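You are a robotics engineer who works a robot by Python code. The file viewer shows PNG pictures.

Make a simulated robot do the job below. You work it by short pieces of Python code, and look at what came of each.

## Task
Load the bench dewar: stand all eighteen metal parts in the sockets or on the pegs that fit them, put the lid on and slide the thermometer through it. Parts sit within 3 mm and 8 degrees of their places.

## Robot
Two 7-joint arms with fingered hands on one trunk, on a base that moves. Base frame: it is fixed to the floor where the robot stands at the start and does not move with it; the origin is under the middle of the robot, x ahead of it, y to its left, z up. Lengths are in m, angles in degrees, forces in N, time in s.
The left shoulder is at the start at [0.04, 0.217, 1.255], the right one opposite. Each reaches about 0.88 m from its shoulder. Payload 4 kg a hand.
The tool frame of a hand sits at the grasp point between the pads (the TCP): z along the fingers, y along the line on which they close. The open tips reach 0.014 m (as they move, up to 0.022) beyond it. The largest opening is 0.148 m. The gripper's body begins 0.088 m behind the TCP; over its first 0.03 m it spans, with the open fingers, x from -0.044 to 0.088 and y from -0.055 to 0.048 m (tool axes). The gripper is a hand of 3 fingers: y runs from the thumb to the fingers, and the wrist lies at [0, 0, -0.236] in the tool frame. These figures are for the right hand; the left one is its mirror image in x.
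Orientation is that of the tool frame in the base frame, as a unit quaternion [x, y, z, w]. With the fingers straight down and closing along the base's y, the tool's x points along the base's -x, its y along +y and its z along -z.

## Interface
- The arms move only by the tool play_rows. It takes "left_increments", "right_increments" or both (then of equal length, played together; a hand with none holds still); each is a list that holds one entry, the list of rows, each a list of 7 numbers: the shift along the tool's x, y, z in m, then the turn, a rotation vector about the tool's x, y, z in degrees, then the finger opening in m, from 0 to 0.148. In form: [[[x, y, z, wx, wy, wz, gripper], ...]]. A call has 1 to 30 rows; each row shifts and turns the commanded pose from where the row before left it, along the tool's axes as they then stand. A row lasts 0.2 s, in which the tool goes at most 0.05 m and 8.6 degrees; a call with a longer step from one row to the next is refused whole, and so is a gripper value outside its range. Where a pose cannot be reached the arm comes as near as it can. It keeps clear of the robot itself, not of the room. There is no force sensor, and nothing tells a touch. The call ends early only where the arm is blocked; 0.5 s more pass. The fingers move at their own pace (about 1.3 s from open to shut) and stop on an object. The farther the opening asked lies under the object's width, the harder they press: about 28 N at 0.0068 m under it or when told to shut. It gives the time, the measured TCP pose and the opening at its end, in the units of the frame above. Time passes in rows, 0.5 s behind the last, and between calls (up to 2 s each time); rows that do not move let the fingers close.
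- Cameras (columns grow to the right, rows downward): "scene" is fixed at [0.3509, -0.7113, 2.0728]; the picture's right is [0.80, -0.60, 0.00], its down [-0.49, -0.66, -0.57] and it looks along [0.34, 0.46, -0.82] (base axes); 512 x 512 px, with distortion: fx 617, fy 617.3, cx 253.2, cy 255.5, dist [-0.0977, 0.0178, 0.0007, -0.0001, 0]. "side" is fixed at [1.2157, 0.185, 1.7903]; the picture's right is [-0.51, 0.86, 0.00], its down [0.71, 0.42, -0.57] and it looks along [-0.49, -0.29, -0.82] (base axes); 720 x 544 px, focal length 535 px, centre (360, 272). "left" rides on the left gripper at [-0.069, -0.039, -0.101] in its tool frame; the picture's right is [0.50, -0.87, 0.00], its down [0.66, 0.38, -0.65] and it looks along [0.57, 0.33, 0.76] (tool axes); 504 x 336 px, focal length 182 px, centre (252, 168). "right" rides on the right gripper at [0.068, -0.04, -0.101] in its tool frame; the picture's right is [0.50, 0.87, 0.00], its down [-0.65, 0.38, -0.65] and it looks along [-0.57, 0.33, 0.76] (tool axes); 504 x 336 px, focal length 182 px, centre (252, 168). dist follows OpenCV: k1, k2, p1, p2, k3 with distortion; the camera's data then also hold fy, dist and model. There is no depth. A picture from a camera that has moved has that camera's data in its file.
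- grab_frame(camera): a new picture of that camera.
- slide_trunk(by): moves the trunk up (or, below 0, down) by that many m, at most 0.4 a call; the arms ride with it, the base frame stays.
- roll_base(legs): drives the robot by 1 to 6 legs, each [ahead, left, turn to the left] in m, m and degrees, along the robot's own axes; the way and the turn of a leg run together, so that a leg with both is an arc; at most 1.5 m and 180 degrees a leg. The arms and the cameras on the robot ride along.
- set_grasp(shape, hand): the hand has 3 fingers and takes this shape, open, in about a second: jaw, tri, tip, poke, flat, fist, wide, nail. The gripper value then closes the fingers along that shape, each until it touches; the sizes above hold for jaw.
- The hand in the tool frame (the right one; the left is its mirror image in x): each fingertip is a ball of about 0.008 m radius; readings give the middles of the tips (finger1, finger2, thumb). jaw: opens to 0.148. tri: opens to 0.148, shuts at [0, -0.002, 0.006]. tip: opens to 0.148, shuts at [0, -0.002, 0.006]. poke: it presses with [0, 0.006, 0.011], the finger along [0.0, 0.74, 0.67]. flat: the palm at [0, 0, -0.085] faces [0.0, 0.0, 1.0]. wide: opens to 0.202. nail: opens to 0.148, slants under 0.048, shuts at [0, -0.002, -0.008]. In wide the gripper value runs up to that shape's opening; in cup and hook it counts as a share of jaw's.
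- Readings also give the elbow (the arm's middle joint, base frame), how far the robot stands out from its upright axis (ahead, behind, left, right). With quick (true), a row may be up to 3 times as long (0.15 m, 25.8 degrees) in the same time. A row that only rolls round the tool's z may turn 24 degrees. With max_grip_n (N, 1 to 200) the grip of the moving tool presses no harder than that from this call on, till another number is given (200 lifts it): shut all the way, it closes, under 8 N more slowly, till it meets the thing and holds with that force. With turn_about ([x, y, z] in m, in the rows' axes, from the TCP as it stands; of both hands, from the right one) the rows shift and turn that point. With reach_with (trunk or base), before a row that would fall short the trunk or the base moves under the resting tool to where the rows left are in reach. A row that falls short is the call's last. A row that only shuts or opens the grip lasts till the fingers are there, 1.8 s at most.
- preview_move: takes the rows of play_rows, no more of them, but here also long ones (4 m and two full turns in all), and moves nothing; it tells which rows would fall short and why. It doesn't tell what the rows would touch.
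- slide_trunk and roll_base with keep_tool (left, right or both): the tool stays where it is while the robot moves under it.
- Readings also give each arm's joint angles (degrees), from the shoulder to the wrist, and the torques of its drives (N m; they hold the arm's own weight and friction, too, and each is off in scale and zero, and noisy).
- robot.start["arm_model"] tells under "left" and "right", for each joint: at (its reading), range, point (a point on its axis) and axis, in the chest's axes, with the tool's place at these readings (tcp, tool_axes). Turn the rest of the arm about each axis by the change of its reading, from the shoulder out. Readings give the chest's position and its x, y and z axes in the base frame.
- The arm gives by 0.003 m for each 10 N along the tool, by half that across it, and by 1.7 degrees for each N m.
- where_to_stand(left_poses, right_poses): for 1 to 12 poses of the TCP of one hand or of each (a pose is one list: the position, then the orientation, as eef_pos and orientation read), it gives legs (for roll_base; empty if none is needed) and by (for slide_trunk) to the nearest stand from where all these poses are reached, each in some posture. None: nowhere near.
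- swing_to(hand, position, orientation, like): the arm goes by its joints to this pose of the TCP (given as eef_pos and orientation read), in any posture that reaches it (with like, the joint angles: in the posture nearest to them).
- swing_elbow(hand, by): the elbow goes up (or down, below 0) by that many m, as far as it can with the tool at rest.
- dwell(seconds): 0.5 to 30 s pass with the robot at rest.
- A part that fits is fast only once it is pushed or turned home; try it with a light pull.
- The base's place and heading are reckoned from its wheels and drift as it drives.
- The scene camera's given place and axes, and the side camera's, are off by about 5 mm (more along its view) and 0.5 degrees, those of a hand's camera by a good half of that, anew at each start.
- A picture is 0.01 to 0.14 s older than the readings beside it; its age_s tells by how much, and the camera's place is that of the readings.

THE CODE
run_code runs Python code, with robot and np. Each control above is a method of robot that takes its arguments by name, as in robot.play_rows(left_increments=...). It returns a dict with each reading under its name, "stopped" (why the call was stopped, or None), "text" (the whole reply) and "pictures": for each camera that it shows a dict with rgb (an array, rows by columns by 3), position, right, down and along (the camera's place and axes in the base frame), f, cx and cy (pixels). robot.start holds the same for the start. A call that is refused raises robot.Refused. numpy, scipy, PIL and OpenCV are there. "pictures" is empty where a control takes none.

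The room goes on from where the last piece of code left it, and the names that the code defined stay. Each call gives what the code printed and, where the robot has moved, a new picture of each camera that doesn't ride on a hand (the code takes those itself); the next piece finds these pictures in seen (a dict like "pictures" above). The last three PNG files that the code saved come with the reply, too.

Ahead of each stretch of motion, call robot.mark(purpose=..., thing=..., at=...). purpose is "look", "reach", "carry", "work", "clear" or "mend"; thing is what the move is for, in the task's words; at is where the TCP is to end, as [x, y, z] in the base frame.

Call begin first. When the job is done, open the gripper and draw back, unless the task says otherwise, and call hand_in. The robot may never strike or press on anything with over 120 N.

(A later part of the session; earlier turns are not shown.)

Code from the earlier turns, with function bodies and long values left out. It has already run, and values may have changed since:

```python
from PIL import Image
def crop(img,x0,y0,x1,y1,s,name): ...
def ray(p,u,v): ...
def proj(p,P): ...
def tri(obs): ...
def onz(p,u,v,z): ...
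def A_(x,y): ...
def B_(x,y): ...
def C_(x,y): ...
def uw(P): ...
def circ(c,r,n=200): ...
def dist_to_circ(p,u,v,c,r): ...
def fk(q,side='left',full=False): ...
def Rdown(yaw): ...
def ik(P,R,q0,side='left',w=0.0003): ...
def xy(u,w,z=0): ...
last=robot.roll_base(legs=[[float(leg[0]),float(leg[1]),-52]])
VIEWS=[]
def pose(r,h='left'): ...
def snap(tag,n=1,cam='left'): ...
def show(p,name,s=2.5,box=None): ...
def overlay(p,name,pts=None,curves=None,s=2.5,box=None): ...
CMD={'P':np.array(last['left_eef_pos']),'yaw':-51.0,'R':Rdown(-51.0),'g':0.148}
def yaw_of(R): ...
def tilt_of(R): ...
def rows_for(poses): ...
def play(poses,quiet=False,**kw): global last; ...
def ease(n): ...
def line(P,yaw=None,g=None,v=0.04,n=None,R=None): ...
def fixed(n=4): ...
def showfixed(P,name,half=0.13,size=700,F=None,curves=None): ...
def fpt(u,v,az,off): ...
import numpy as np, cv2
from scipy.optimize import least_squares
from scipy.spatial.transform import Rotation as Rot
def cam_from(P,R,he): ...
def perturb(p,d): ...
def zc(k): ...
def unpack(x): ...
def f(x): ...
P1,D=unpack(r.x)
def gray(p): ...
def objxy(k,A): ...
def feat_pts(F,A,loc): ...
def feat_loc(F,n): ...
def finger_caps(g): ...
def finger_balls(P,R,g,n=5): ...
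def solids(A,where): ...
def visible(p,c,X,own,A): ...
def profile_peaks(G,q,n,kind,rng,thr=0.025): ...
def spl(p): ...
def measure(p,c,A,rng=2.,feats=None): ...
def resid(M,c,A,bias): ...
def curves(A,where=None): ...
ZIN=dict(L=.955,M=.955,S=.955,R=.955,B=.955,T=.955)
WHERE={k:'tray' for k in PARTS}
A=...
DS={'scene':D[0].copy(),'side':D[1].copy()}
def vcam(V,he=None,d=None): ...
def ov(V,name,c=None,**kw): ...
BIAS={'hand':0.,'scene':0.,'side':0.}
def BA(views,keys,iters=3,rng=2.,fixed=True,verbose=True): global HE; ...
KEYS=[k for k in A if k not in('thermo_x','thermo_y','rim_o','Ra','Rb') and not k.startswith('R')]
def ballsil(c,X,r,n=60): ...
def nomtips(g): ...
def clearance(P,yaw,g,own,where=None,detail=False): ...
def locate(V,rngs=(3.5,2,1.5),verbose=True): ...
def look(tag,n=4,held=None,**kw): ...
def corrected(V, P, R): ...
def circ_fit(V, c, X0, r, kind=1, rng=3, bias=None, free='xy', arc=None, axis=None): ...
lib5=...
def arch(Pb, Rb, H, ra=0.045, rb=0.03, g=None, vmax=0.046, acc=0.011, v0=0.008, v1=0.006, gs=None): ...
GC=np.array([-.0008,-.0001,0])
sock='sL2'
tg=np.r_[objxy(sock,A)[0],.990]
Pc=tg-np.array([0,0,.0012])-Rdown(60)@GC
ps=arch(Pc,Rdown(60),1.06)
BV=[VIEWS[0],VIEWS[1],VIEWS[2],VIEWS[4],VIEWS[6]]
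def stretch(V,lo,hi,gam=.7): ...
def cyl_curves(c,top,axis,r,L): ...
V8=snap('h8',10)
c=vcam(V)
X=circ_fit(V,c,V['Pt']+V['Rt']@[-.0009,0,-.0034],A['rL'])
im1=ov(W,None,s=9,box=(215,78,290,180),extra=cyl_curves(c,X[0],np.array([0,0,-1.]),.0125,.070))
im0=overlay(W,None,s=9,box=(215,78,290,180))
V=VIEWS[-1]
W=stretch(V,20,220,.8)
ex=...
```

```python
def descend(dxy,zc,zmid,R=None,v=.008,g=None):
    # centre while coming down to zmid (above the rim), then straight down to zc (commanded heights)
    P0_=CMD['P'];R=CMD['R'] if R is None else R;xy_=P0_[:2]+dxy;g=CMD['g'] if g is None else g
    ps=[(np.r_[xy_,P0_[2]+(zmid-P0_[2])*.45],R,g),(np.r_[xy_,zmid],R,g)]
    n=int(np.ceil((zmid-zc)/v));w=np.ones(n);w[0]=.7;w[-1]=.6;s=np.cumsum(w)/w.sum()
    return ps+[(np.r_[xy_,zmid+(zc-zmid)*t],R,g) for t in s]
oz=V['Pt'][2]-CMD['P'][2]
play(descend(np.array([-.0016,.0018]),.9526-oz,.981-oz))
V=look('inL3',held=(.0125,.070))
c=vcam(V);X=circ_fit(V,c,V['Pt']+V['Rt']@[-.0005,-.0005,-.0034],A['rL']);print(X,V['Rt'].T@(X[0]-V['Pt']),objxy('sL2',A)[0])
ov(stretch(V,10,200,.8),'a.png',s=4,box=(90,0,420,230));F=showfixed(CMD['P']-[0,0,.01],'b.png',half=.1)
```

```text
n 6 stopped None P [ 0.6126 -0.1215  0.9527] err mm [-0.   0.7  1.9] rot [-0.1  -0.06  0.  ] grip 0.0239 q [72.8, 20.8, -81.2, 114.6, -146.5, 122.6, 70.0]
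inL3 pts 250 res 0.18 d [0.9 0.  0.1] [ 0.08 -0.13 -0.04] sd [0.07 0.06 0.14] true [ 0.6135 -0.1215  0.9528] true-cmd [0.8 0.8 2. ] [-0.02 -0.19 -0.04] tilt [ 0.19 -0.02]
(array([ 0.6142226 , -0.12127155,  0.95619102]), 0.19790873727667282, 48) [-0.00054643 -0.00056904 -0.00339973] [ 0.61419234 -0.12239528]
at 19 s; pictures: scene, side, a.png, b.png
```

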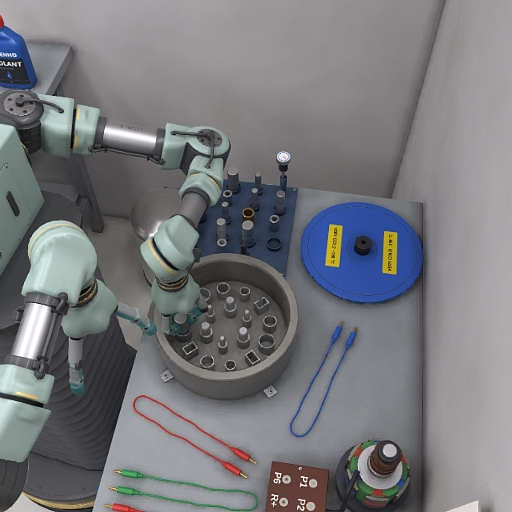

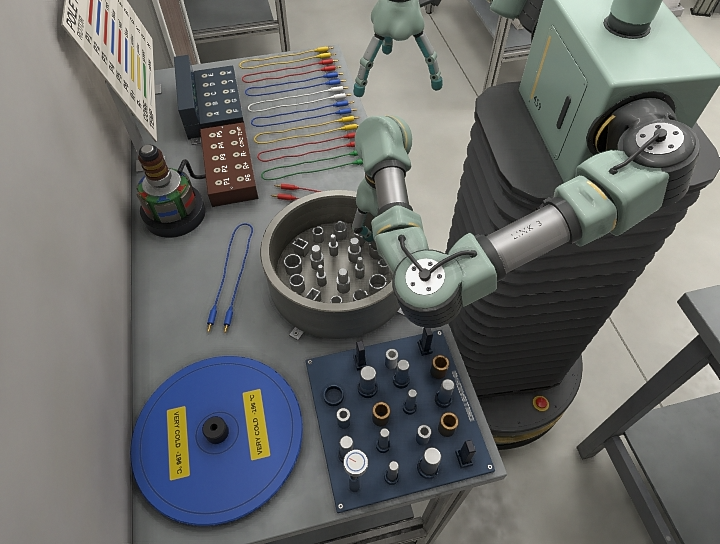

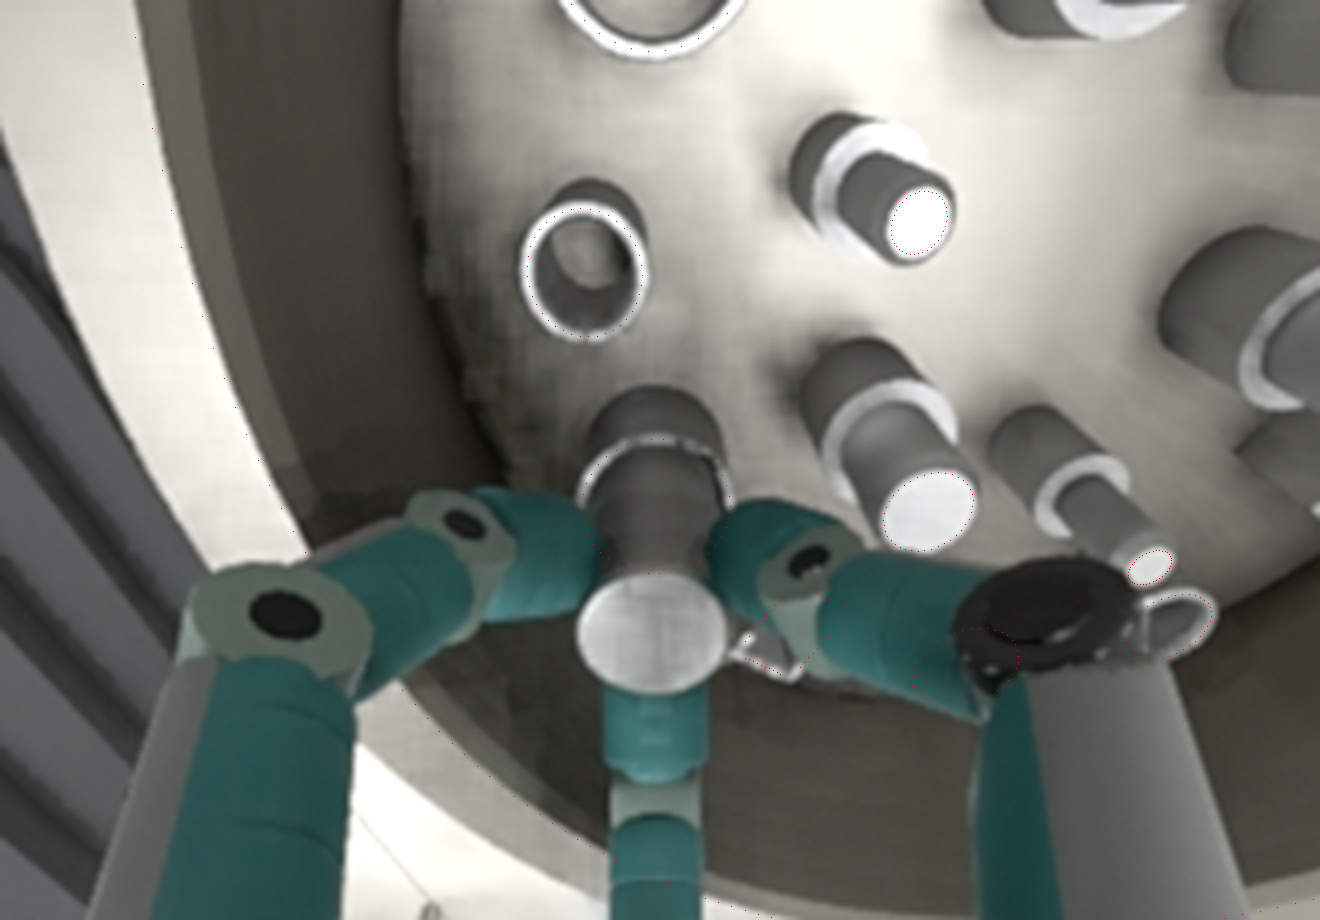

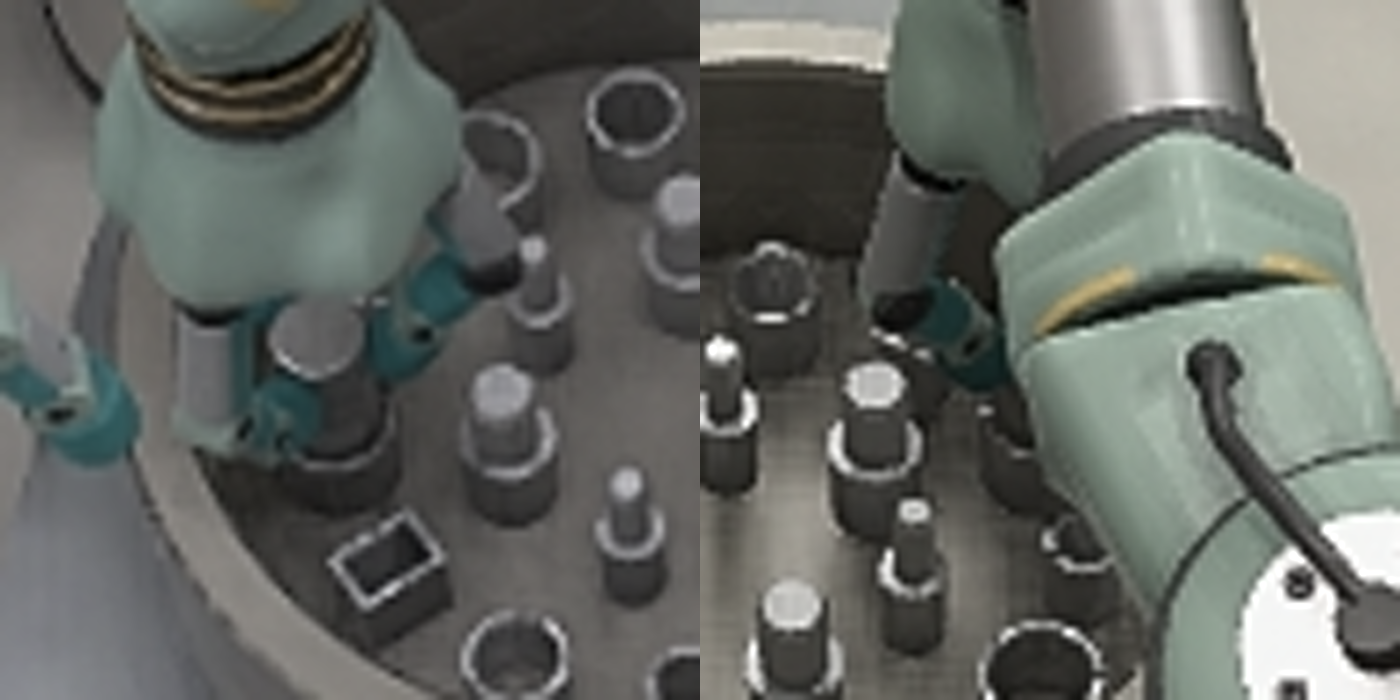

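```python
def finger_caps(g):
    rt=g/2+.008
    pip=np.interp(g,[0,.04,.098,.148],[.046,.057,.068,.068]);dip=np.interp(g,[0,.04,.098,.148],[.024,.042,.068,.078])
    return [(.038,-.092,.012),(pip,-.042,.011),(dip,-.010,.010),(rt+.001,.006,.0095)]
ZIN.update(L=.956,M=.956,S=.956,R=.956,B=.9555,T=.9555)
DIA=dict(L=.026,M=.020,S=.014,B=.029,T=.022,R=.016)
def ztop(k):return A['z_bush'] if k[0] in'BT' else A['z_rod']
def scan(P,g,own,wh,ys=range(0,120,5)):
    return [(y,)+clearance(P,y,g,own,wh) for y in ys]
seq=[('L2','sL1'),('L1','sL3'),('M2','sM2'),('M1','sM1'),('S1','sS1'),('S2','sS2'),('M3','sM3'),('S3','sS3'),('R3','sR3'),('R1','sR1'),('R2','sR2'),('T1','pT2'),('B1','pB2'),('B3','pB3'),('T3','pT3'),('T2','pT1'),('B2','pB1')]
wh=dict(WHERE);wh['L3']='sL2'
print(clearance(V['Pt'],60,.034,['L3']))
for k,s in seq:
    a=scan(np.r_[objxy(k,A)[0],ztop(k)-.003],DIA[k[0]]+.010,[k],wh)
    b=scan(np.r_[objxy(s,A)[0],.953],DIA[k[0]]+.006,[k,s],wh)
    print(k,' '.join('%d:%d'%(y,round(d*1e3)) for y,d,_ in a),max(a,key=lambda t:t[1])[::2])
    print('   ',s,' '.join('%d:%d'%(y,round(d*1e3)) for y,d,_ in b),max(b,key=lambda t:t[1])[::2])
    wh[k]=s
```

```text
(np.float64(0.002789140383409284), 'wall')
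L2 0:9 5:11 10:14 15:17 20:19 25:19 30:17 35:14 40:11 45:8 50:5 55:2 60:0 65:-2 70:-4 75:-4 80:-4 85:-3 90:-1 95:1 100:4 105:6 110:6 115:7 (20, 'B3')
    sL1 0:4 5:2 10:0 15:-1 20:-3 25:-4 30:-5 35:-6 40:-7 45:-7 50:-8 55:-8 60:-8 65:-8 70:-8 75:-7 80:-7 85:-6 90:-5 95:-4 100:-3 105:-2 110:0 115:2 (0, 'wall')
L1 0:7 5:9 10:12 15:15 20:17 25:14 30:12 35:10 40:9 45:9 50:9 55:10 60:12 65:14 70:14 75:14 80:11 85:9 90:7 95:5 100:4 105:4 110:4 115:5 (20, 'S3')
    sL3 0:-5 5:-6 10:-7 15:-7 20:-8 25:-8 30:-8 35:-8 40:-8 45:-7 50:-7 55:-6 60:-5 65:-4 70:-3 75:-2 80:0 85:2 90:4 95:2 100:0 105:-1 110:-3 115:-4 (90, 'wall')
M2 0:5 5:4 10:3 15:2 20:2 25:3 30:5 35:7 40:10 45:13 50:15 55:14 60:13 65:13 70:12 75:12 80:12 85:11 90:11 95:12 100:12 105:12 110:10 115:8 (50, 'T1')
    sM2 0:6 5:4 10:2 15:0 20:-1 25:-2 30:-3 35:-4 40:-5 45:-5 50:-5 55:-5 60:-6 65:-5 70:-5 75:-5 80:-5 85:-4 90:-3 95:-2 100:-1 105:0 110:2 115:4 (0, 'wall')
M1 0:16 5:16 10:16 15:16 20:17 25:16 30:14 35:12 40:11 45:11 50:11 55:12 60:14 65:16 70:17 75:18 80:18 85:19 90:20 95:19 100:18 105:17 110:17 115:16 (90, 'B1')
    sM1 0:-3 5:-4 10:-5 15:-5 20:-5 25:-5 30:-6 35:-5 40:-5 45:-5 50:-5 55:-4 60:-3 65:-2 70:-1 75:0 80:2 85:4 90:6 95:4 100:2 105:0 110:-1 115:-2 (90, 'wall')
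S1 0:26 5:26 10:25 15:24 20:23 25:22 30:21 35:21 40:20 45:20 50:20 55:20 60:20 65:20 70:21 75:22 80:22 85:23 90:25 95:26 100:27 105:29 110:28 115:27 (105, 'B3')
    sS1 0:-2 5:-1 10:1 15:2 20:4 25:6 30:8 35:6 40:4 45:2 50:1 55:0 60:-1 65:-2 70:-3 75:-4 80:-4 85:-4 90:-4 95:-4 100:-4 105:-4 110:-3 115:-2 (30, 'wall')
S2 0:7 5:6 10:5 15:4 20:5 25:6 30:7 35:8 40:8 45:9 50:11 55:12 60:11 65:7 70:4 75:1 80:-1 85:-2 90:-2 95:-1 100:1 105:4 110:8 115:9 (55, 'M3')
    sS2 0:-2 5:-1 10:1 15:2 20:4 25:6 30:8 35:6 40:4 45:2 50:1 55:0 60:-1 65:-2 70:-3 75:-4 80:-4 85:-4 90:-4 95:-4 100:-4 105:-4 110:-3 115:-2 (30, 'wall')
M3 0:-12 5:-12 10:-12 15:-12 20:-12 25:-12 30:-12 35:-12 40:-11 45:-7 50:-3 55:0 60:4 65:8 70:9 75:9 80:8 85:9 90:9 95:6 100:2 105:-1 110:-5 115:-9 (90, 'thermo')
    sM3 0:6 5:4 10:2 15:0 20:-1 25:-2 30:-3 35:-4 40:-5 45:-5 50:-5 55:-5 60:-6 65:-5 70:-5 75:-5 80:-5 85:-4 90:-3 95:-2 100:-1 105:0 110:2 115:4 (0, 'wall')
S3 0:9 5:8 10:4 15:0 20:-5 25:-9 30:-11 35:-12 40:-12 45:-12 50:-12 55:-12 60:-11 65:-10 70:-6 75:-1 80:3 85:7 90:11 95:15 100:18 105:22 110:19 115:15 (105, 'thermo')
    sS3 0:-4 5:-4 10:-4 15:-4 20:-3 25:-2 30:-2 35:-1 40:1 45:2 50:4 55:6 60:8 65:6 70:4 75:2 80:1 85:0 90:-1 95:-2 100:-3 105:-4 110:-4 115:-4 (60, 'wall')
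R3 0:12 5:16 10:20 15:23 20:18 25:14 30:10 35:7 40:3 45:0 50:-2 55:-5 60:-6 65:-7 70:-8 75:-8 80:-8 85:-7 90:-6 95:-4 100:-2 105:1 110:4 115:8 (15, 'wall')
    sR3 0:-2 5:-1 10:0 15:2 20:3 25:5 30:7 35:5 40:3 45:2 50:0 55:-1 60:-2 65:-3 70:-4 75:-4 80:-4 85:-4 90:-5 95:-4 100:-4 105:-4 110:-4 115:-3 (30, 'wall')
R1 0:20 5:19 10:19 15:18 20:18 25:18 30:18 35:18 40:18 45:19 50:19 55:20 60:21 65:23 70:24 75:25 80:27 85:28 90:28 95:26 100:25 105:24 110:22 115:21 (85, 'B1')
    sR1 0:-2 5:-3 10:-4 15:-4 20:-4 25:-4 30:-5 35:-4 40:-4 45:-4 50:-4 55:-3 60:-2 65:-1 70:0 75:2 80:3 85:5 90:7 95:5 100:3 105:2 110:0 115:-1 (90, 'wall')
R2 0:24 5:26 10:27 15:28 20:30 25:32 30:31 35:29 40:28 45:26 50:25 55:24 60:23 65:22 70:21 75:21 80:20 85:20 90:20 95:20 100:21 105:21 110:22 115:23 (25, 'B2')
    sR2 0:-5 5:-4 10:-4 15:-4 20:-4 25:-3 30:-2 35:-1 40:0 45:2 50:3 55:5 60:7 65:5 70:3 75:2 80:0 85:-1 90:-2 95:-3 100:-4 105:-4 110:-4 115:-4 (60, 'wall')
T1 0:21 5:24 10:28 15:32 20:36 25:41 30:42 35:38 40:34 45:30 50:26 55:22 60:19 65:17 70:14 75:13 80:12 85:11 90:11 95:11 100:12 105:14 110:16 115:18 (30, 'wall')
    pT2 0:3 5:6 10:8 15:9 20:6 25:3 30:1 35:-1 40:-2 45:-2 50:-2 55:-1 60:0 65:2 70:4 75:7 80:7 85:5 90:3 95:1 100:0 105:0 110:0 115:1 (15, 'M2')
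B1 0:40 5:40 10:41 15:42 20:43 25:45 30:48 35:50 40:54 45:57 50:61 55:64 60:68 65:70 70:67 75:63 80:59 85:56 90:53 95:50 100:47 105:44 110:43 115:41 (65, 'B2')
    pB2 0:-5 5:-6 10:-7 15:-8 20:-8 25:-6 30:-5 35:-5 40:-6 45:-6 50:-6 55:-5 60:-3 65:0 70:2 75:5 80:2 85:-1 90:-3 95:-5 100:-6 105:-7 110:-7 115:-6 (75, 'L3')
B3 0:22 5:18 10:15 15:12 20:10 25:7 30:6 35:5 40:5 45:6 50:7 55:9 60:12 65:15 70:18 75:20 80:21 85:23 90:26 95:29 100:32 105:32 110:28 115:25 (100, 'T2')
    pB3 0:-5 5:-6 10:-7 15:-8 20:-8 25:-6 30:-5 35:-6 40:-7 45:-7 50:-6 55:-5 60:-4 65:-1 70:1 75:4 80:3 85:0 90:-3 95:-4 100:-6 105:-6 110:-6 115:-5 (75, 'L1')
T3 0:28 5:26 10:25 15:25 20:25 25:27 30:29 35:31 40:24 45:17 50:11 55:5 60:0 65:-4 70:-6 75:-7 80:-5 85:-1 90:4 95:9 100:15 105:22 110:29 115:30 (35, 'thermo')
    pT3 0:-1 5:1 10:4 15:6 20:6 25:3 30:1 35:-1 40:-2 45:-2 50:-2 55:-4 60:-6 65:-7 70:-8 75:-8 80:-8 85:-7 90:-6 95:-5 100:-4 105:-4 110:-3 115:-2 (15, 'R3')
T2 0:-8 5:-7 10:-6 15:-4 20:-1 25:1 30:4 35:7 40:10 45:13 50:16 55:17 60:14 65:12 70:9 75:6 80:3 85:0 90:-3 95:-5 100:-7 105:-7 110:-8 115:-8 (55, 'B2')
    pT1 0:3 5:6 10:8 15:6 20:3 25:1 30:-1 35:-3 40:-4 45:-5 50:-5 55:-4 60:-6 65:-7 70:-8 75:-8 80:-8 85:-7 90:-6 95:-5 100:-2 105:0 110:0 115:1 (10, 'S1')
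B2 0:69 5:69 10:70 15:72 20:75 25:78 30:83 35:88 40:94 45:100 50:100 55:99 60:98 65:98 70:99 75:100 80:102 85:104 90:107 95:110 100:114 105:118 110:122 115:125 (115, 'thermo')
    pB1 0:-5 5:-6 10:-7 15:-8 20:-8 25:-6 30:-5 35:-4 40:-5 45:-5 50:-4 55:-3 60:-1 65:2 70:4 75:7 80:8 85:5 90:2 95:0 100:-2 105:-2 110:-2 115:-3 (80, 'S3')
at 19 s; pictures: none, as the robot has not moved
```

```python
NAME=dict(L='large steel rod',M='medium steel rod',S='small steel rod',R='rectangular steel bar',B='brass bushing',T='steel spacer')
OT=np.array([0.0002,0.,.0017]);OD=np.array([.0010,.0003,.0018])
GC=np.array([-.0005,-.0005,0]);GZ=.003
PLACED={}
def tl(P):return [round(float(x),4) for x in P]
def release(k,s,extra=.009):
    robot.mark(purpose="clear",thing=NAME[k[0]],at=tl(CMD['P']+[0,0,.06]))
    play([(CMD['P'],CMD['R'],round(last['left_grip_width']+extra,4))],quiet=True)
    WHERE[k]=s
    V=look('rel'+k,skip=[s]);c=vcam(V)
    if k[0]!='R':
        X=circ_fit(V,c,np.r_[objxy(s,A)[0],ZIN[k[0]]],A['r'+k[0]]);X3=circ_fit(V,c,X[0],A['r'+k[0]],free='xyz')
        PLACED[k]=X[0];print('released',k,'top off mm',((X[0][:2]-objxy(s,A)[0])*1e3).round(1),'res',round(X[1],2),'free z',X3[0][2].round(4),'grip',last['left_grip_width'])
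    return V
def goto_part(k,yaw,H=1.015,hov=.024,g=None,off=(0,0,0)):
    R=Rdown(yaw);P=np.r_[objxy(k,A)[0],ztop(k)]-R@(GC+off)
    robot.mark(purpose="reach",thing=NAME[k[0]],at=tl(P-[0,0,GZ]))
    play(arch(P+[0,0,hov]-OT,R,H,ra=.03,rb=.025,g=g or DIA[k[0]]+.011,gs=CMD['g']),quiet=True)
    V=look('over'+k);return V
V=release('L3','sL2')
ov(V,'a.png',s=6,box=(170,70,340,220))
V=goto_part('L2',20)
ov(V,'b.png',s=3,box=(20,0,480,250))
```

```text
relL3 pts 242 res 0.18 d [ 0.8  0.1 -0. ] [ 0.12 -0.23 -0.03] sd [0.08 0.07 0.14] true [ 0.6135 -0.1212  0.9525] true-cmd [0.9 1.  1.7] [ 0.06 -0.14 -0.03] tilt [0.14 0.06]
released L3 top off mm [1.2 0.8] res 0.94 free z 0.9494 grip 0.0319
overL2 pts 499 res 0.16 d [ 0.9 -0.7  0.2] [-0.02  0.11  0.09] sd [0.05 0.05 0.07] true [0.8797 0.0148 0.9513] true-cmd [1.3 1.7 1.2] [-0.04  0.22  0.12] tilt [-0.22 -0.04]
at 24 s; pictures: scene, side, a.png, b.png
```

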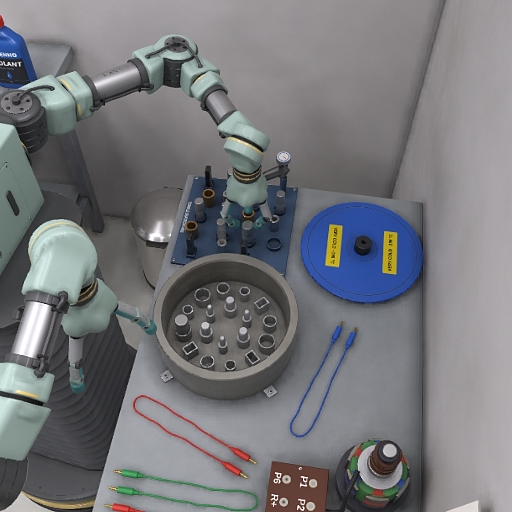

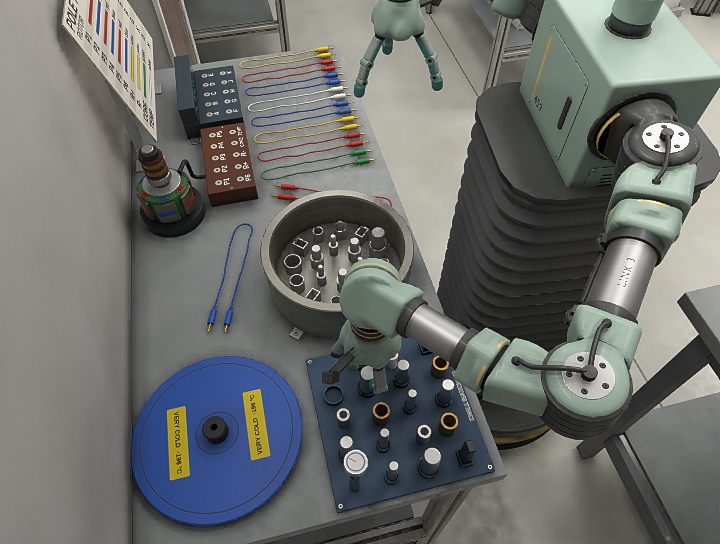

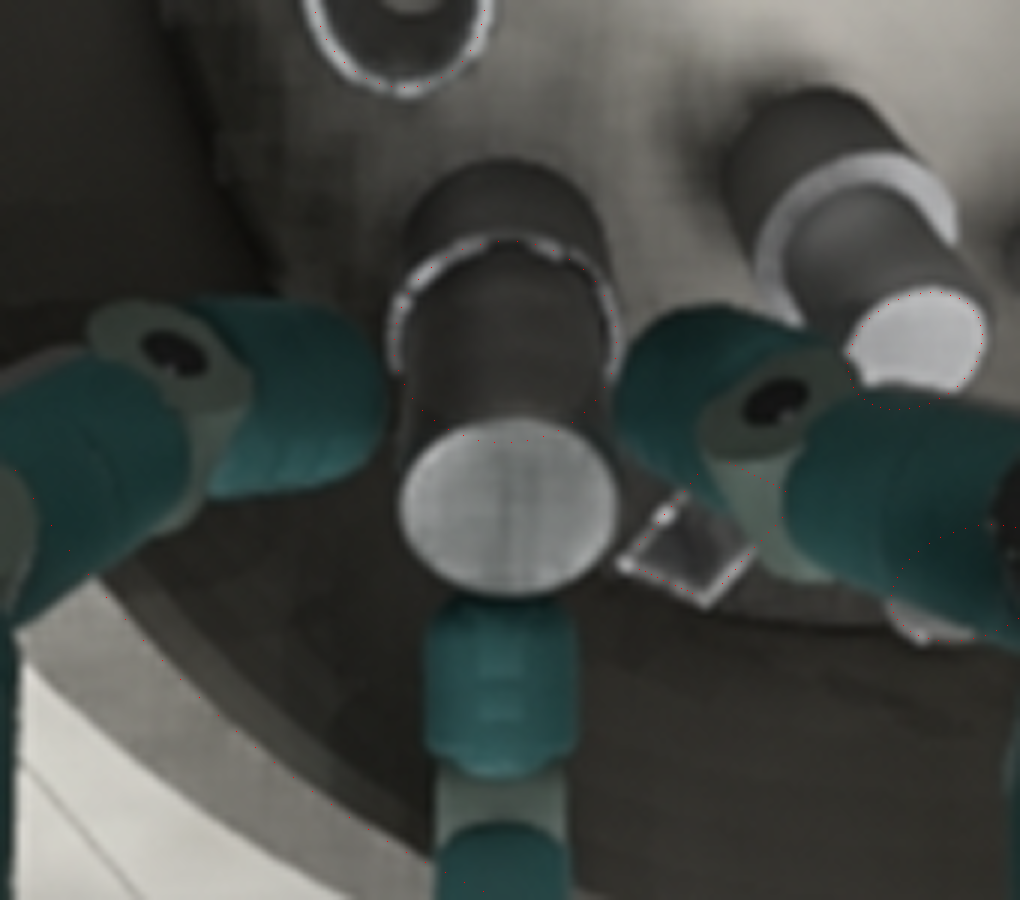

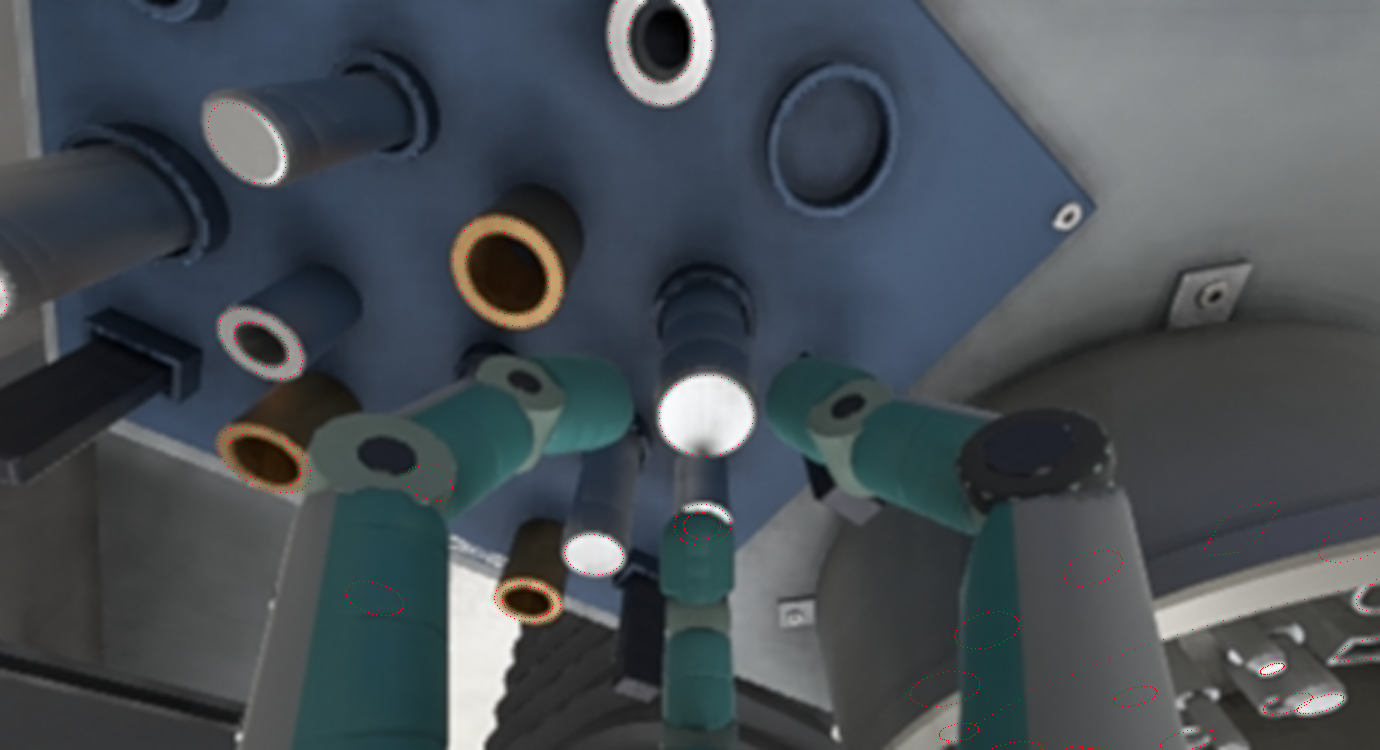

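```python
Vr=[W for W in VIEWS if W['tag']=='relL3'][0]
for z in(.948,.950,.952):
    print(z,circ_fit(Vr,vcam(Vr),np.r_[objxy('sL2',A)[0],z],A['rL']),circ_fit(Vr,vcam(Vr),np.r_[objxy('sL2',A)[0],z],A['rL'],free='xyz')[0])
F=fixed()
for cname in F:
    c=perturb(F[cname],DS[cname])
    for z in(.948,.950,.952):
        X=circ_fit(F[cname],c,np.r_[objxy('sL2',A)[0],z],A['rL'],bias=BIAS[cname],rng=2);print(cname,z,((X[0][:2]-objxy('sL2',A)[0])*1e3).round(1),X[1:])
V=VIEWS[-1]
ex=[circ(np.r_[objxy('L3',A)[0],z],r_,60) for z,r_ in[(.863,.0145),(.870,.0175),(.870,.0145)]]+[circ(np.r_[objxy(k,A)[0],.863],r_,60) for k,r_ in[('B3',.015),('T2',.0115)]]+[circ(np.r_[P1['screwD'][:2],.863],.003,20)]
ov(stretch(V,10,150),'a.png',s=5,box=(80,0,400,140),extra=ex)
```

```text
0.948 (array([ 0.61275069, -0.12328717,  0.948     ]), 0.30276835524308543, 48) [ 0.61364599 -0.12280178  0.94942954]
0.95 (array([ 0.61401748, -0.12260702,  0.95      ]), 0.11483381126444821, 48) [ 0.61364598 -0.12280179  0.94942953]
0.952 (array([ 0.61526182, -0.1220407 ,  0.952     ]), 0.531896455263443, 48) [ 0.61364597 -0.12280179  0.94942952]
scene 0.948 [0.4 0.7] (0.08965429460731389, 48)
scene 0.95 [-0.1 -0.4] (0.07804128671982057, 48)
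scene 0.952 [-0.5 -1.5] (0.07976776602876873, 48)
side 0.948 [-1.7 -1. ] (0.11431627510965867, 48)
side 0.95 [-0.2 -0.3] (0.13216618693099913, 48)
side 0.952 [1.2 0.5] (0.13575597369639267, 48)
at 24 s; pictures: a.png
```

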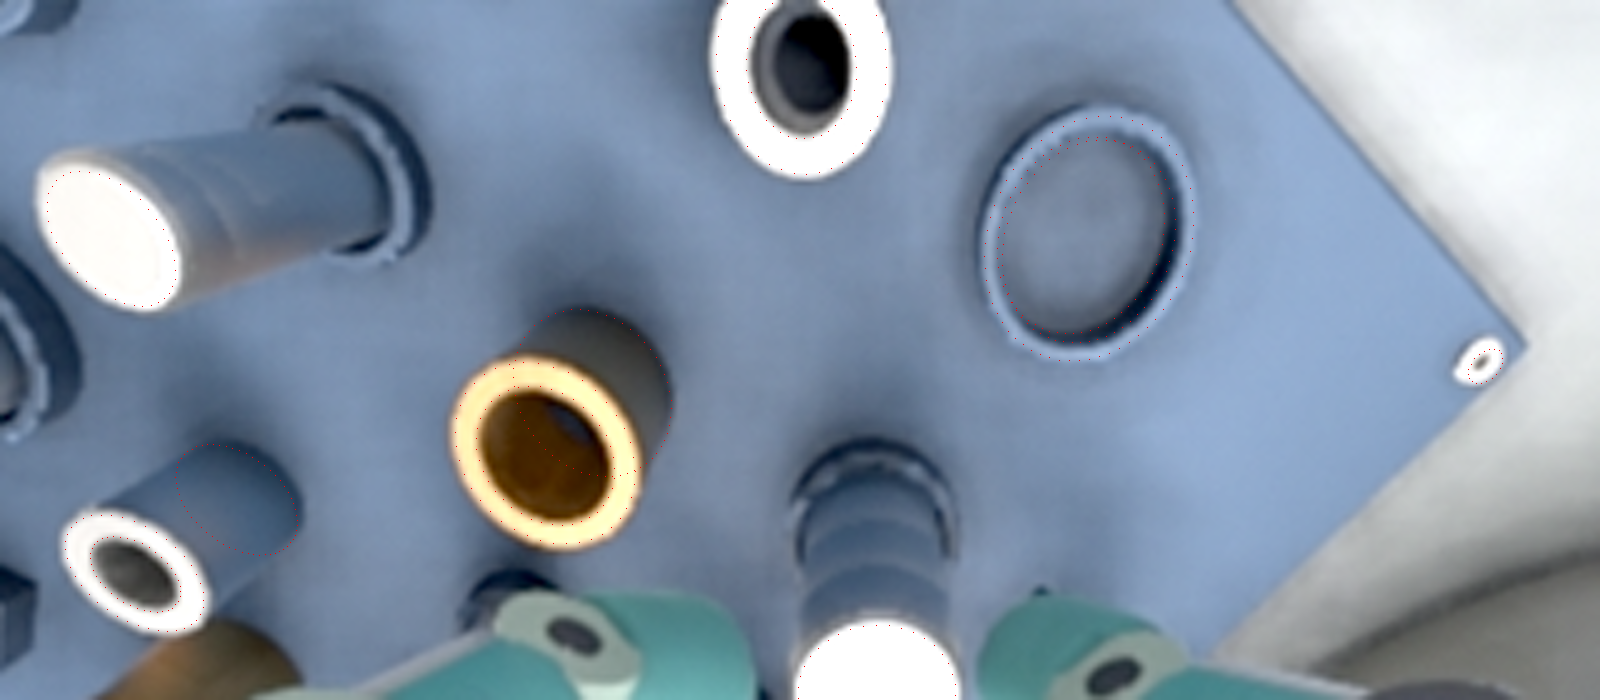

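```python
ZIN.update({k:.950 for k in'LMSRBT'});LEN=dict(L=.065,M=.065,S=.065,R=.065,B=.035,T=.035);GZ=.002
PLACED['L3']=np.r_[objxy('sL2',A)[0]+[-.0002,-.0003],.950]
HOLD={}
def top_in_hand(V,k,guess):
    c=vcam(V);X=circ_fit(V,c,V['Pt']+V['Rt']@guess,A['r'+k[0]],rng=3)
    return V['Rt'].T@(X[0]-V['Pt']),X
def grasp(k,yaw,F=15,off=(0,0,0),tol=.0013):
    V=VIEWS[-1];R=Rdown(yaw);top=np.r_[objxy(k,A)[0],ztop(k)]
    if k[0]!='R':
        X=circ_fit(V,vcam(V),top,A['r'+k[0]]);print('top seen - model',((X[0]-top)*1e3).round(1),X[1:]);
        assert np.linalg.norm(X[0]-top)<.002;top=X[0]
    tgt=top-R@(GC+off)-[0,0,GZ]
    Pc,Rc=corrected(V,tgt,R);Rc=Rot.from_rotvec(.7*Rot.from_matrix(Rc@CMD['R'].T).as_rotvec()).as_matrix()@CMD['R']
    P0_=CMD['P'].copy()
    play([(np.r_[Pc[:2],P0_[2]+(Pc[2]-P0_[2])*t],Rc,CMD['g']) for t in(.2,.55,.85,1)],quiet=True)
    V=look('at'+k);e=V['Pt']-tgt;print('  grasp error mm',(e*1e3).round(1))
    if np.linalg.norm(e[:2])>tol:
        play([(CMD['P']-e,CMD['R'],CMD['g'])],quiet=True);V=look('at2'+k);e=V['Pt']-tgt;print('  grasp error mm',(e*1e3).round(1))
    assert np.linalg.norm(e)<.0025
    play([(CMD['P'],CMD['R'],0.0)],quiet=True,max_grip_n=F)
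    WHERE[k]='hand';V=look('closed'+k,held=(DIA[k[0]]/2,LEN[k[0]]))
    HOLD.clear();HOLD.update(k=k,bot0=V['Rt'].T@(top-[0,0,LEN[k[0]]]-V['Pt']),top=V['Rt'].T@(top-V['Pt']),w=last['left_grip_width'])
    if k[0]!='R':HOLD['top'],X=top_in_hand(V,k,HOLD['top'])
    print('  width',last['left_grip_width'],'top in hand',(HOLD['top']*1e3).round(1),'bottom',(HOLD['bot0']*1e3).round(1),'tips',last['left_fingertips'])
    return V
def carry(k,s,yaw,H=None,gap=.009):
    R=Rdown(yaw);L=LEN[k[0]];zr=A['z_peg'] if s[0]=='p' else A['z_sock'];H=H or A['z_rim']+L+.028
    mid=.5*(HOLD['top']+HOLD['bot0']);P=np.r_[objxy(s,A)[0]-(R@mid)[:2],zr+gap+L+HOLD['top'][2]]
    robot.mark(purpose="carry",thing=NAME[k[0]],at=tl(np.r_[P[:2],ZIN[k[0]]-GZ]))
    play(arch(P-OD,R,H,ra=.04 if L>.05 else .035,rb=.028),quiet=True)
    V=look('hover'+k,n=8,held=(DIA[k[0]]/2,L));print('  width',last['left_grip_width']);return V
def cyl_fit(V,k,top_t,bot_t,rr):
    # bottom-end position of the held cylinder from its side edges and bottom arc
    c=vcam(V);G=spl(V);top=V['Pt']+V['Rt']@top_t;b0=V['Pt']+V['Rt']@bot_t;L=LEN[k[0]]-.001
    def pts(d):
        ax=b0+np.r_[d,0]-top;ax/=np.linalg.norm(ax)
        e=c['position']-top;e-=ax*(e@ax);D=np.linalg.norm(e);e/=D;n=np.cross(ax,e);ca=rr/D;sa=np.sqrt(1-ca*ca);s=np.linspace(.55*L if L>.05 else .75*L,L,14 if L>.05 else 4)[:,None]
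        t=np.radians(np.linspace(-70,70,21))[:,None];u=np.cos(t)*e+np.sin(t)*n;u1=np.tile(ca*e+sa*n,(len(s),1));u2=np.tile(ca*e-sa*n,(len(s),1))
        X=np.vstack([top+ax*L+rr*u,top+s*ax+rr*u1,top+s*ax+rr*u2]);T=np.vstack([np.cross(ax,u),np.tile(ax,(2*len(s),1))]);return X,T
    d=np.zeros(2)
    for it in range(3):
        X,T=pts(d);q=proj(c,X);t=proj(c,X+1e-4*T)-q;t/=np.linalg.norm(t,axis=1)[:,None];n=np.stack([-t[:,1],t[:,0]],1)
        s,w,ok=profile_peaks(G,q,n,2,2.2 if it==0 else 1.5,thr=.008);Q=q+s[:,None]*n;w=np.clip(w/.03,.3,1)
        r=least_squares(lambda d:np.r_[(((proj(c,pts(d)[0])-Q)*n).sum(1)*w)[ok],d/.002*.5],d,loss='cauchy',f_scale=.4,x_scale=.001);d=r.x
    return b0+np.r_[d,0],top,Q[ok],float(np.median(np.abs(r.fun))*1.48)
RO=dict(L=.013,M=.010,S=.007,B=.015,T=.0115)
def inspect(k,s,name='a.png'):
    V=VIEWS[-1];t,X=top_in_hand(V,k,HOLD['top']);b,top,Q,res=cyl_fit(V,k,t,HOLD['bot0']+np.r_[t[:2]-HOLD['top'][:2],0]*.5,RO[k[0]]);so=objxy(s,A)[0]
    print('  top in hand',(t*1e3).round(1),'res',round(X[1],2),'| top-target',((top[:2]-so)*1e3).round(1),'bottom-target',((b[:2]-so)*1e3).round(1),'z',b[2].round(4),'res',round(res,2),len(Q),'| prior bottom',(((V['Pt']+V['Rt']@HOLD['bot0'])[:2]-so)*1e3).round(1))
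    HOLD.update(top2=t,b=b,t=top);ax=(b-top)/np.linalg.norm(b-top);c=vcam(V)
    W=stretch(V,15,150);box=(205,72,300,182)
    im1=ov(W,None,s=7,box=box,extra=cyl_curves(c,top,ax,RO[k[0]],LEN[k[0]]-.001));im0=overlay(W,None,s=7,box=box)
    for q in Q:cv2.circle(im1,tuple(np.round((q-box[:2]+.5)*7-.5).astype(int).tolist()),1,(0,255,0),-1)
    Image.fromarray(np.hstack([im0,im1])).save(name)
grasp('L2',20)
carry('L2','sL1',0)
inspect('L2','sL1')
```

```text
top seen - model [-0.1 -0.   0. ] (0.37855077602415727, 48)
atL2 pts 476 res 0.2 d [ 0.4  0.4 -0.3] [ 0.    0.12 -0.02] sd [0.04 0.04 0.07] true [0.8784 0.012  0.9259] true-cmd [1.3 0.6 1.3] [-0.04  0.39  0.22] tilt [-0.24 -0.02]
  grasp error mm [-0.1 -1.1  0.1]
closedL2 pts 451 res 0.21 d [ 0.4  0.3 -0.2] [-0.12  0.07  0.08] sd [0.04 0.05 0.07] true [0.8786 0.0118 0.9256] true-cmd [1.5 0.4 1. ] [-0.05  0.36  0.2 ] tilt [-0.2  -0.03]
  width 0.0214 top in hand [-0.7  1.4 -2.2] bottom [-1.   0.7 62.8] tips [[-0.017, 0.0113, 0.006], [0.0167, 0.009, 0.005], [0.0001, -0.0179, 0.0065]]
hoverL2 pts 437 res 0.19 d [-0.2 -0.5  0.5] [-0.09  0.08 -0.07] sd [0.09 0.07 0.07] true [ 0.6918 -0.0757  0.9826] true-cmd [-0.6  1.2  2.2] [0.14 0.19 0.15] tilt [-0.19  0.14]
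  width 0.0205
  top in hand [-1.3  0.7 -2.2] res 0.15 | top-target [-1.1  0.5] bottom-target [-0.1 -0.8] z 0.9198 res 0.37 35 | prior bottom [-1.7  0.7]
at 30 s; pictures: scene, side, a.png
```

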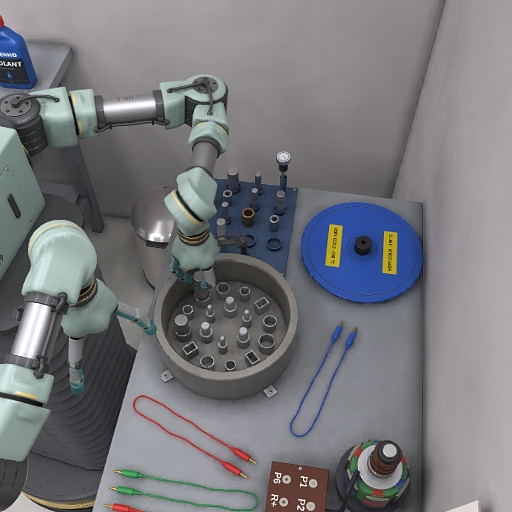

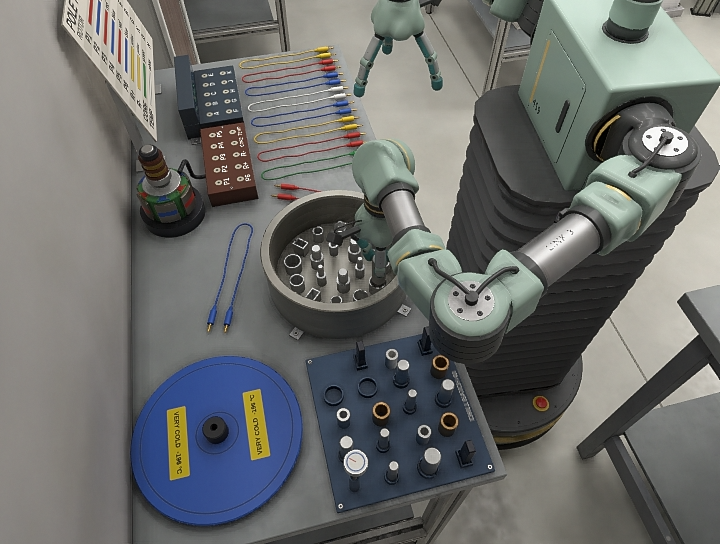

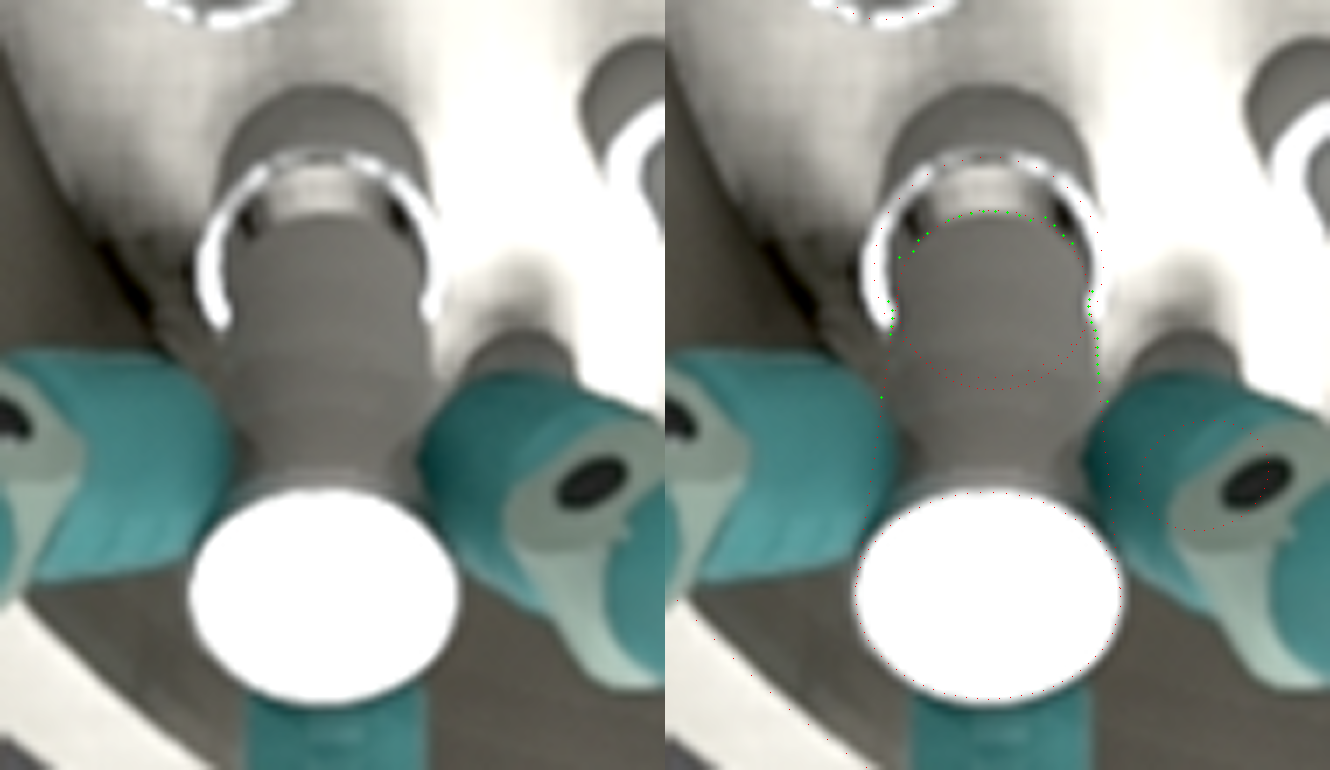

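```python
V=look('hoverL2b',n=6,held=(.013,.065));inspect('L2','sL1')
for W in VIEWS[-3:]:
    c=vcam(W);X=circ_fit(W,c,W['Pt']+W['Rt']@HOLD['top'],A['rL'],free='xyz');print(W['tag'],(W['Rt'].T@(X[0]-W['Pt'])*1e3).round(1),X[1])
def insert(k,s,wb=.7,dz=.0004,bias=(0,0)):
    V=VIEWS[-1];so=objxy(s,A)[0];d=so-(wb*HOLD['b']+(1-wb)*HOLD['t'])[:2]+bias
    zc=CMD['P'][2]-(HOLD['t'][2]-ZIN[k[0]]-dz);zr=A['z_peg'] if s[0]=='p' else A['z_sock'];zm=CMD['P'][2]-(HOLD['b'][2]-zr-.003)
    play(descend(d,zc,zm),quiet=True)
    V=look('in'+k,held=(DIA[k[0]]/2,LEN[k[0]]))
    t,X=top_in_hand(V,k,HOLD['top2']);mv=np.linalg.norm(t-HOLD['top2'])
    print('  corr',(d*1e3).round(1),'top-target',((X[0][:2]-so)*1e3).round(1),'z',X[0][2].round(4),'moved in hand',round(mv*1e3,1),'res',round(X[1],2),'width',last['left_grip_width'])
    return mv<.002 and abs(X[0][2]-ZIN[k[0]])<.002 and X[1]<.6
ok=insert('L2','sL1');print(ok)
ov(VIEWS[-1],'a.png',s=4,box=(90,0,420,230))
```

```text
hoverL2b pts 438 res 0.19 d [-0.2 -0.5  0.5] [-0.09  0.08 -0.07] sd [0.09 0.07 0.07] true [ 0.6918 -0.0757  0.9826] true-cmd [-0.6  1.2  2.2] [0.14 0.19 0.15] tilt [-0.19  0.14]
  top in hand [-1.3  0.7 -2.2] res 0.15 | top-target [-1.1  0.5] bottom-target [-0.1 -0.8] z 0.9198 res 0.34 36 | prior bottom [-1.7  0.7]
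closedL2 [ 0.3  2.  -0.6] 0.1541555404699156
hoverL2 [-1.   0.9 -1.6] 0.12883983754245987
hoverL2b [-1.   0.9 -1.6] 0.1248109319444945
inL2 pts 380 res 0.23 d [ 0.6  0.6 -0.6] [-0.14  0.02 -0.05] sd [0.06 0.06 0.06] true [ 0.6933 -0.0766  0.9481] true-cmd [ 0.4 -0.   2.1] [0.09 0.13 0.18] tilt [-0.13  0.09]
  corr [0.4 0.4] top-target [ 0.2 -0.5] z 0.9503 moved in hand 0.2 res 0.17 width 0.0207
True
at 31 s; pictures: scene, side, a.png
```

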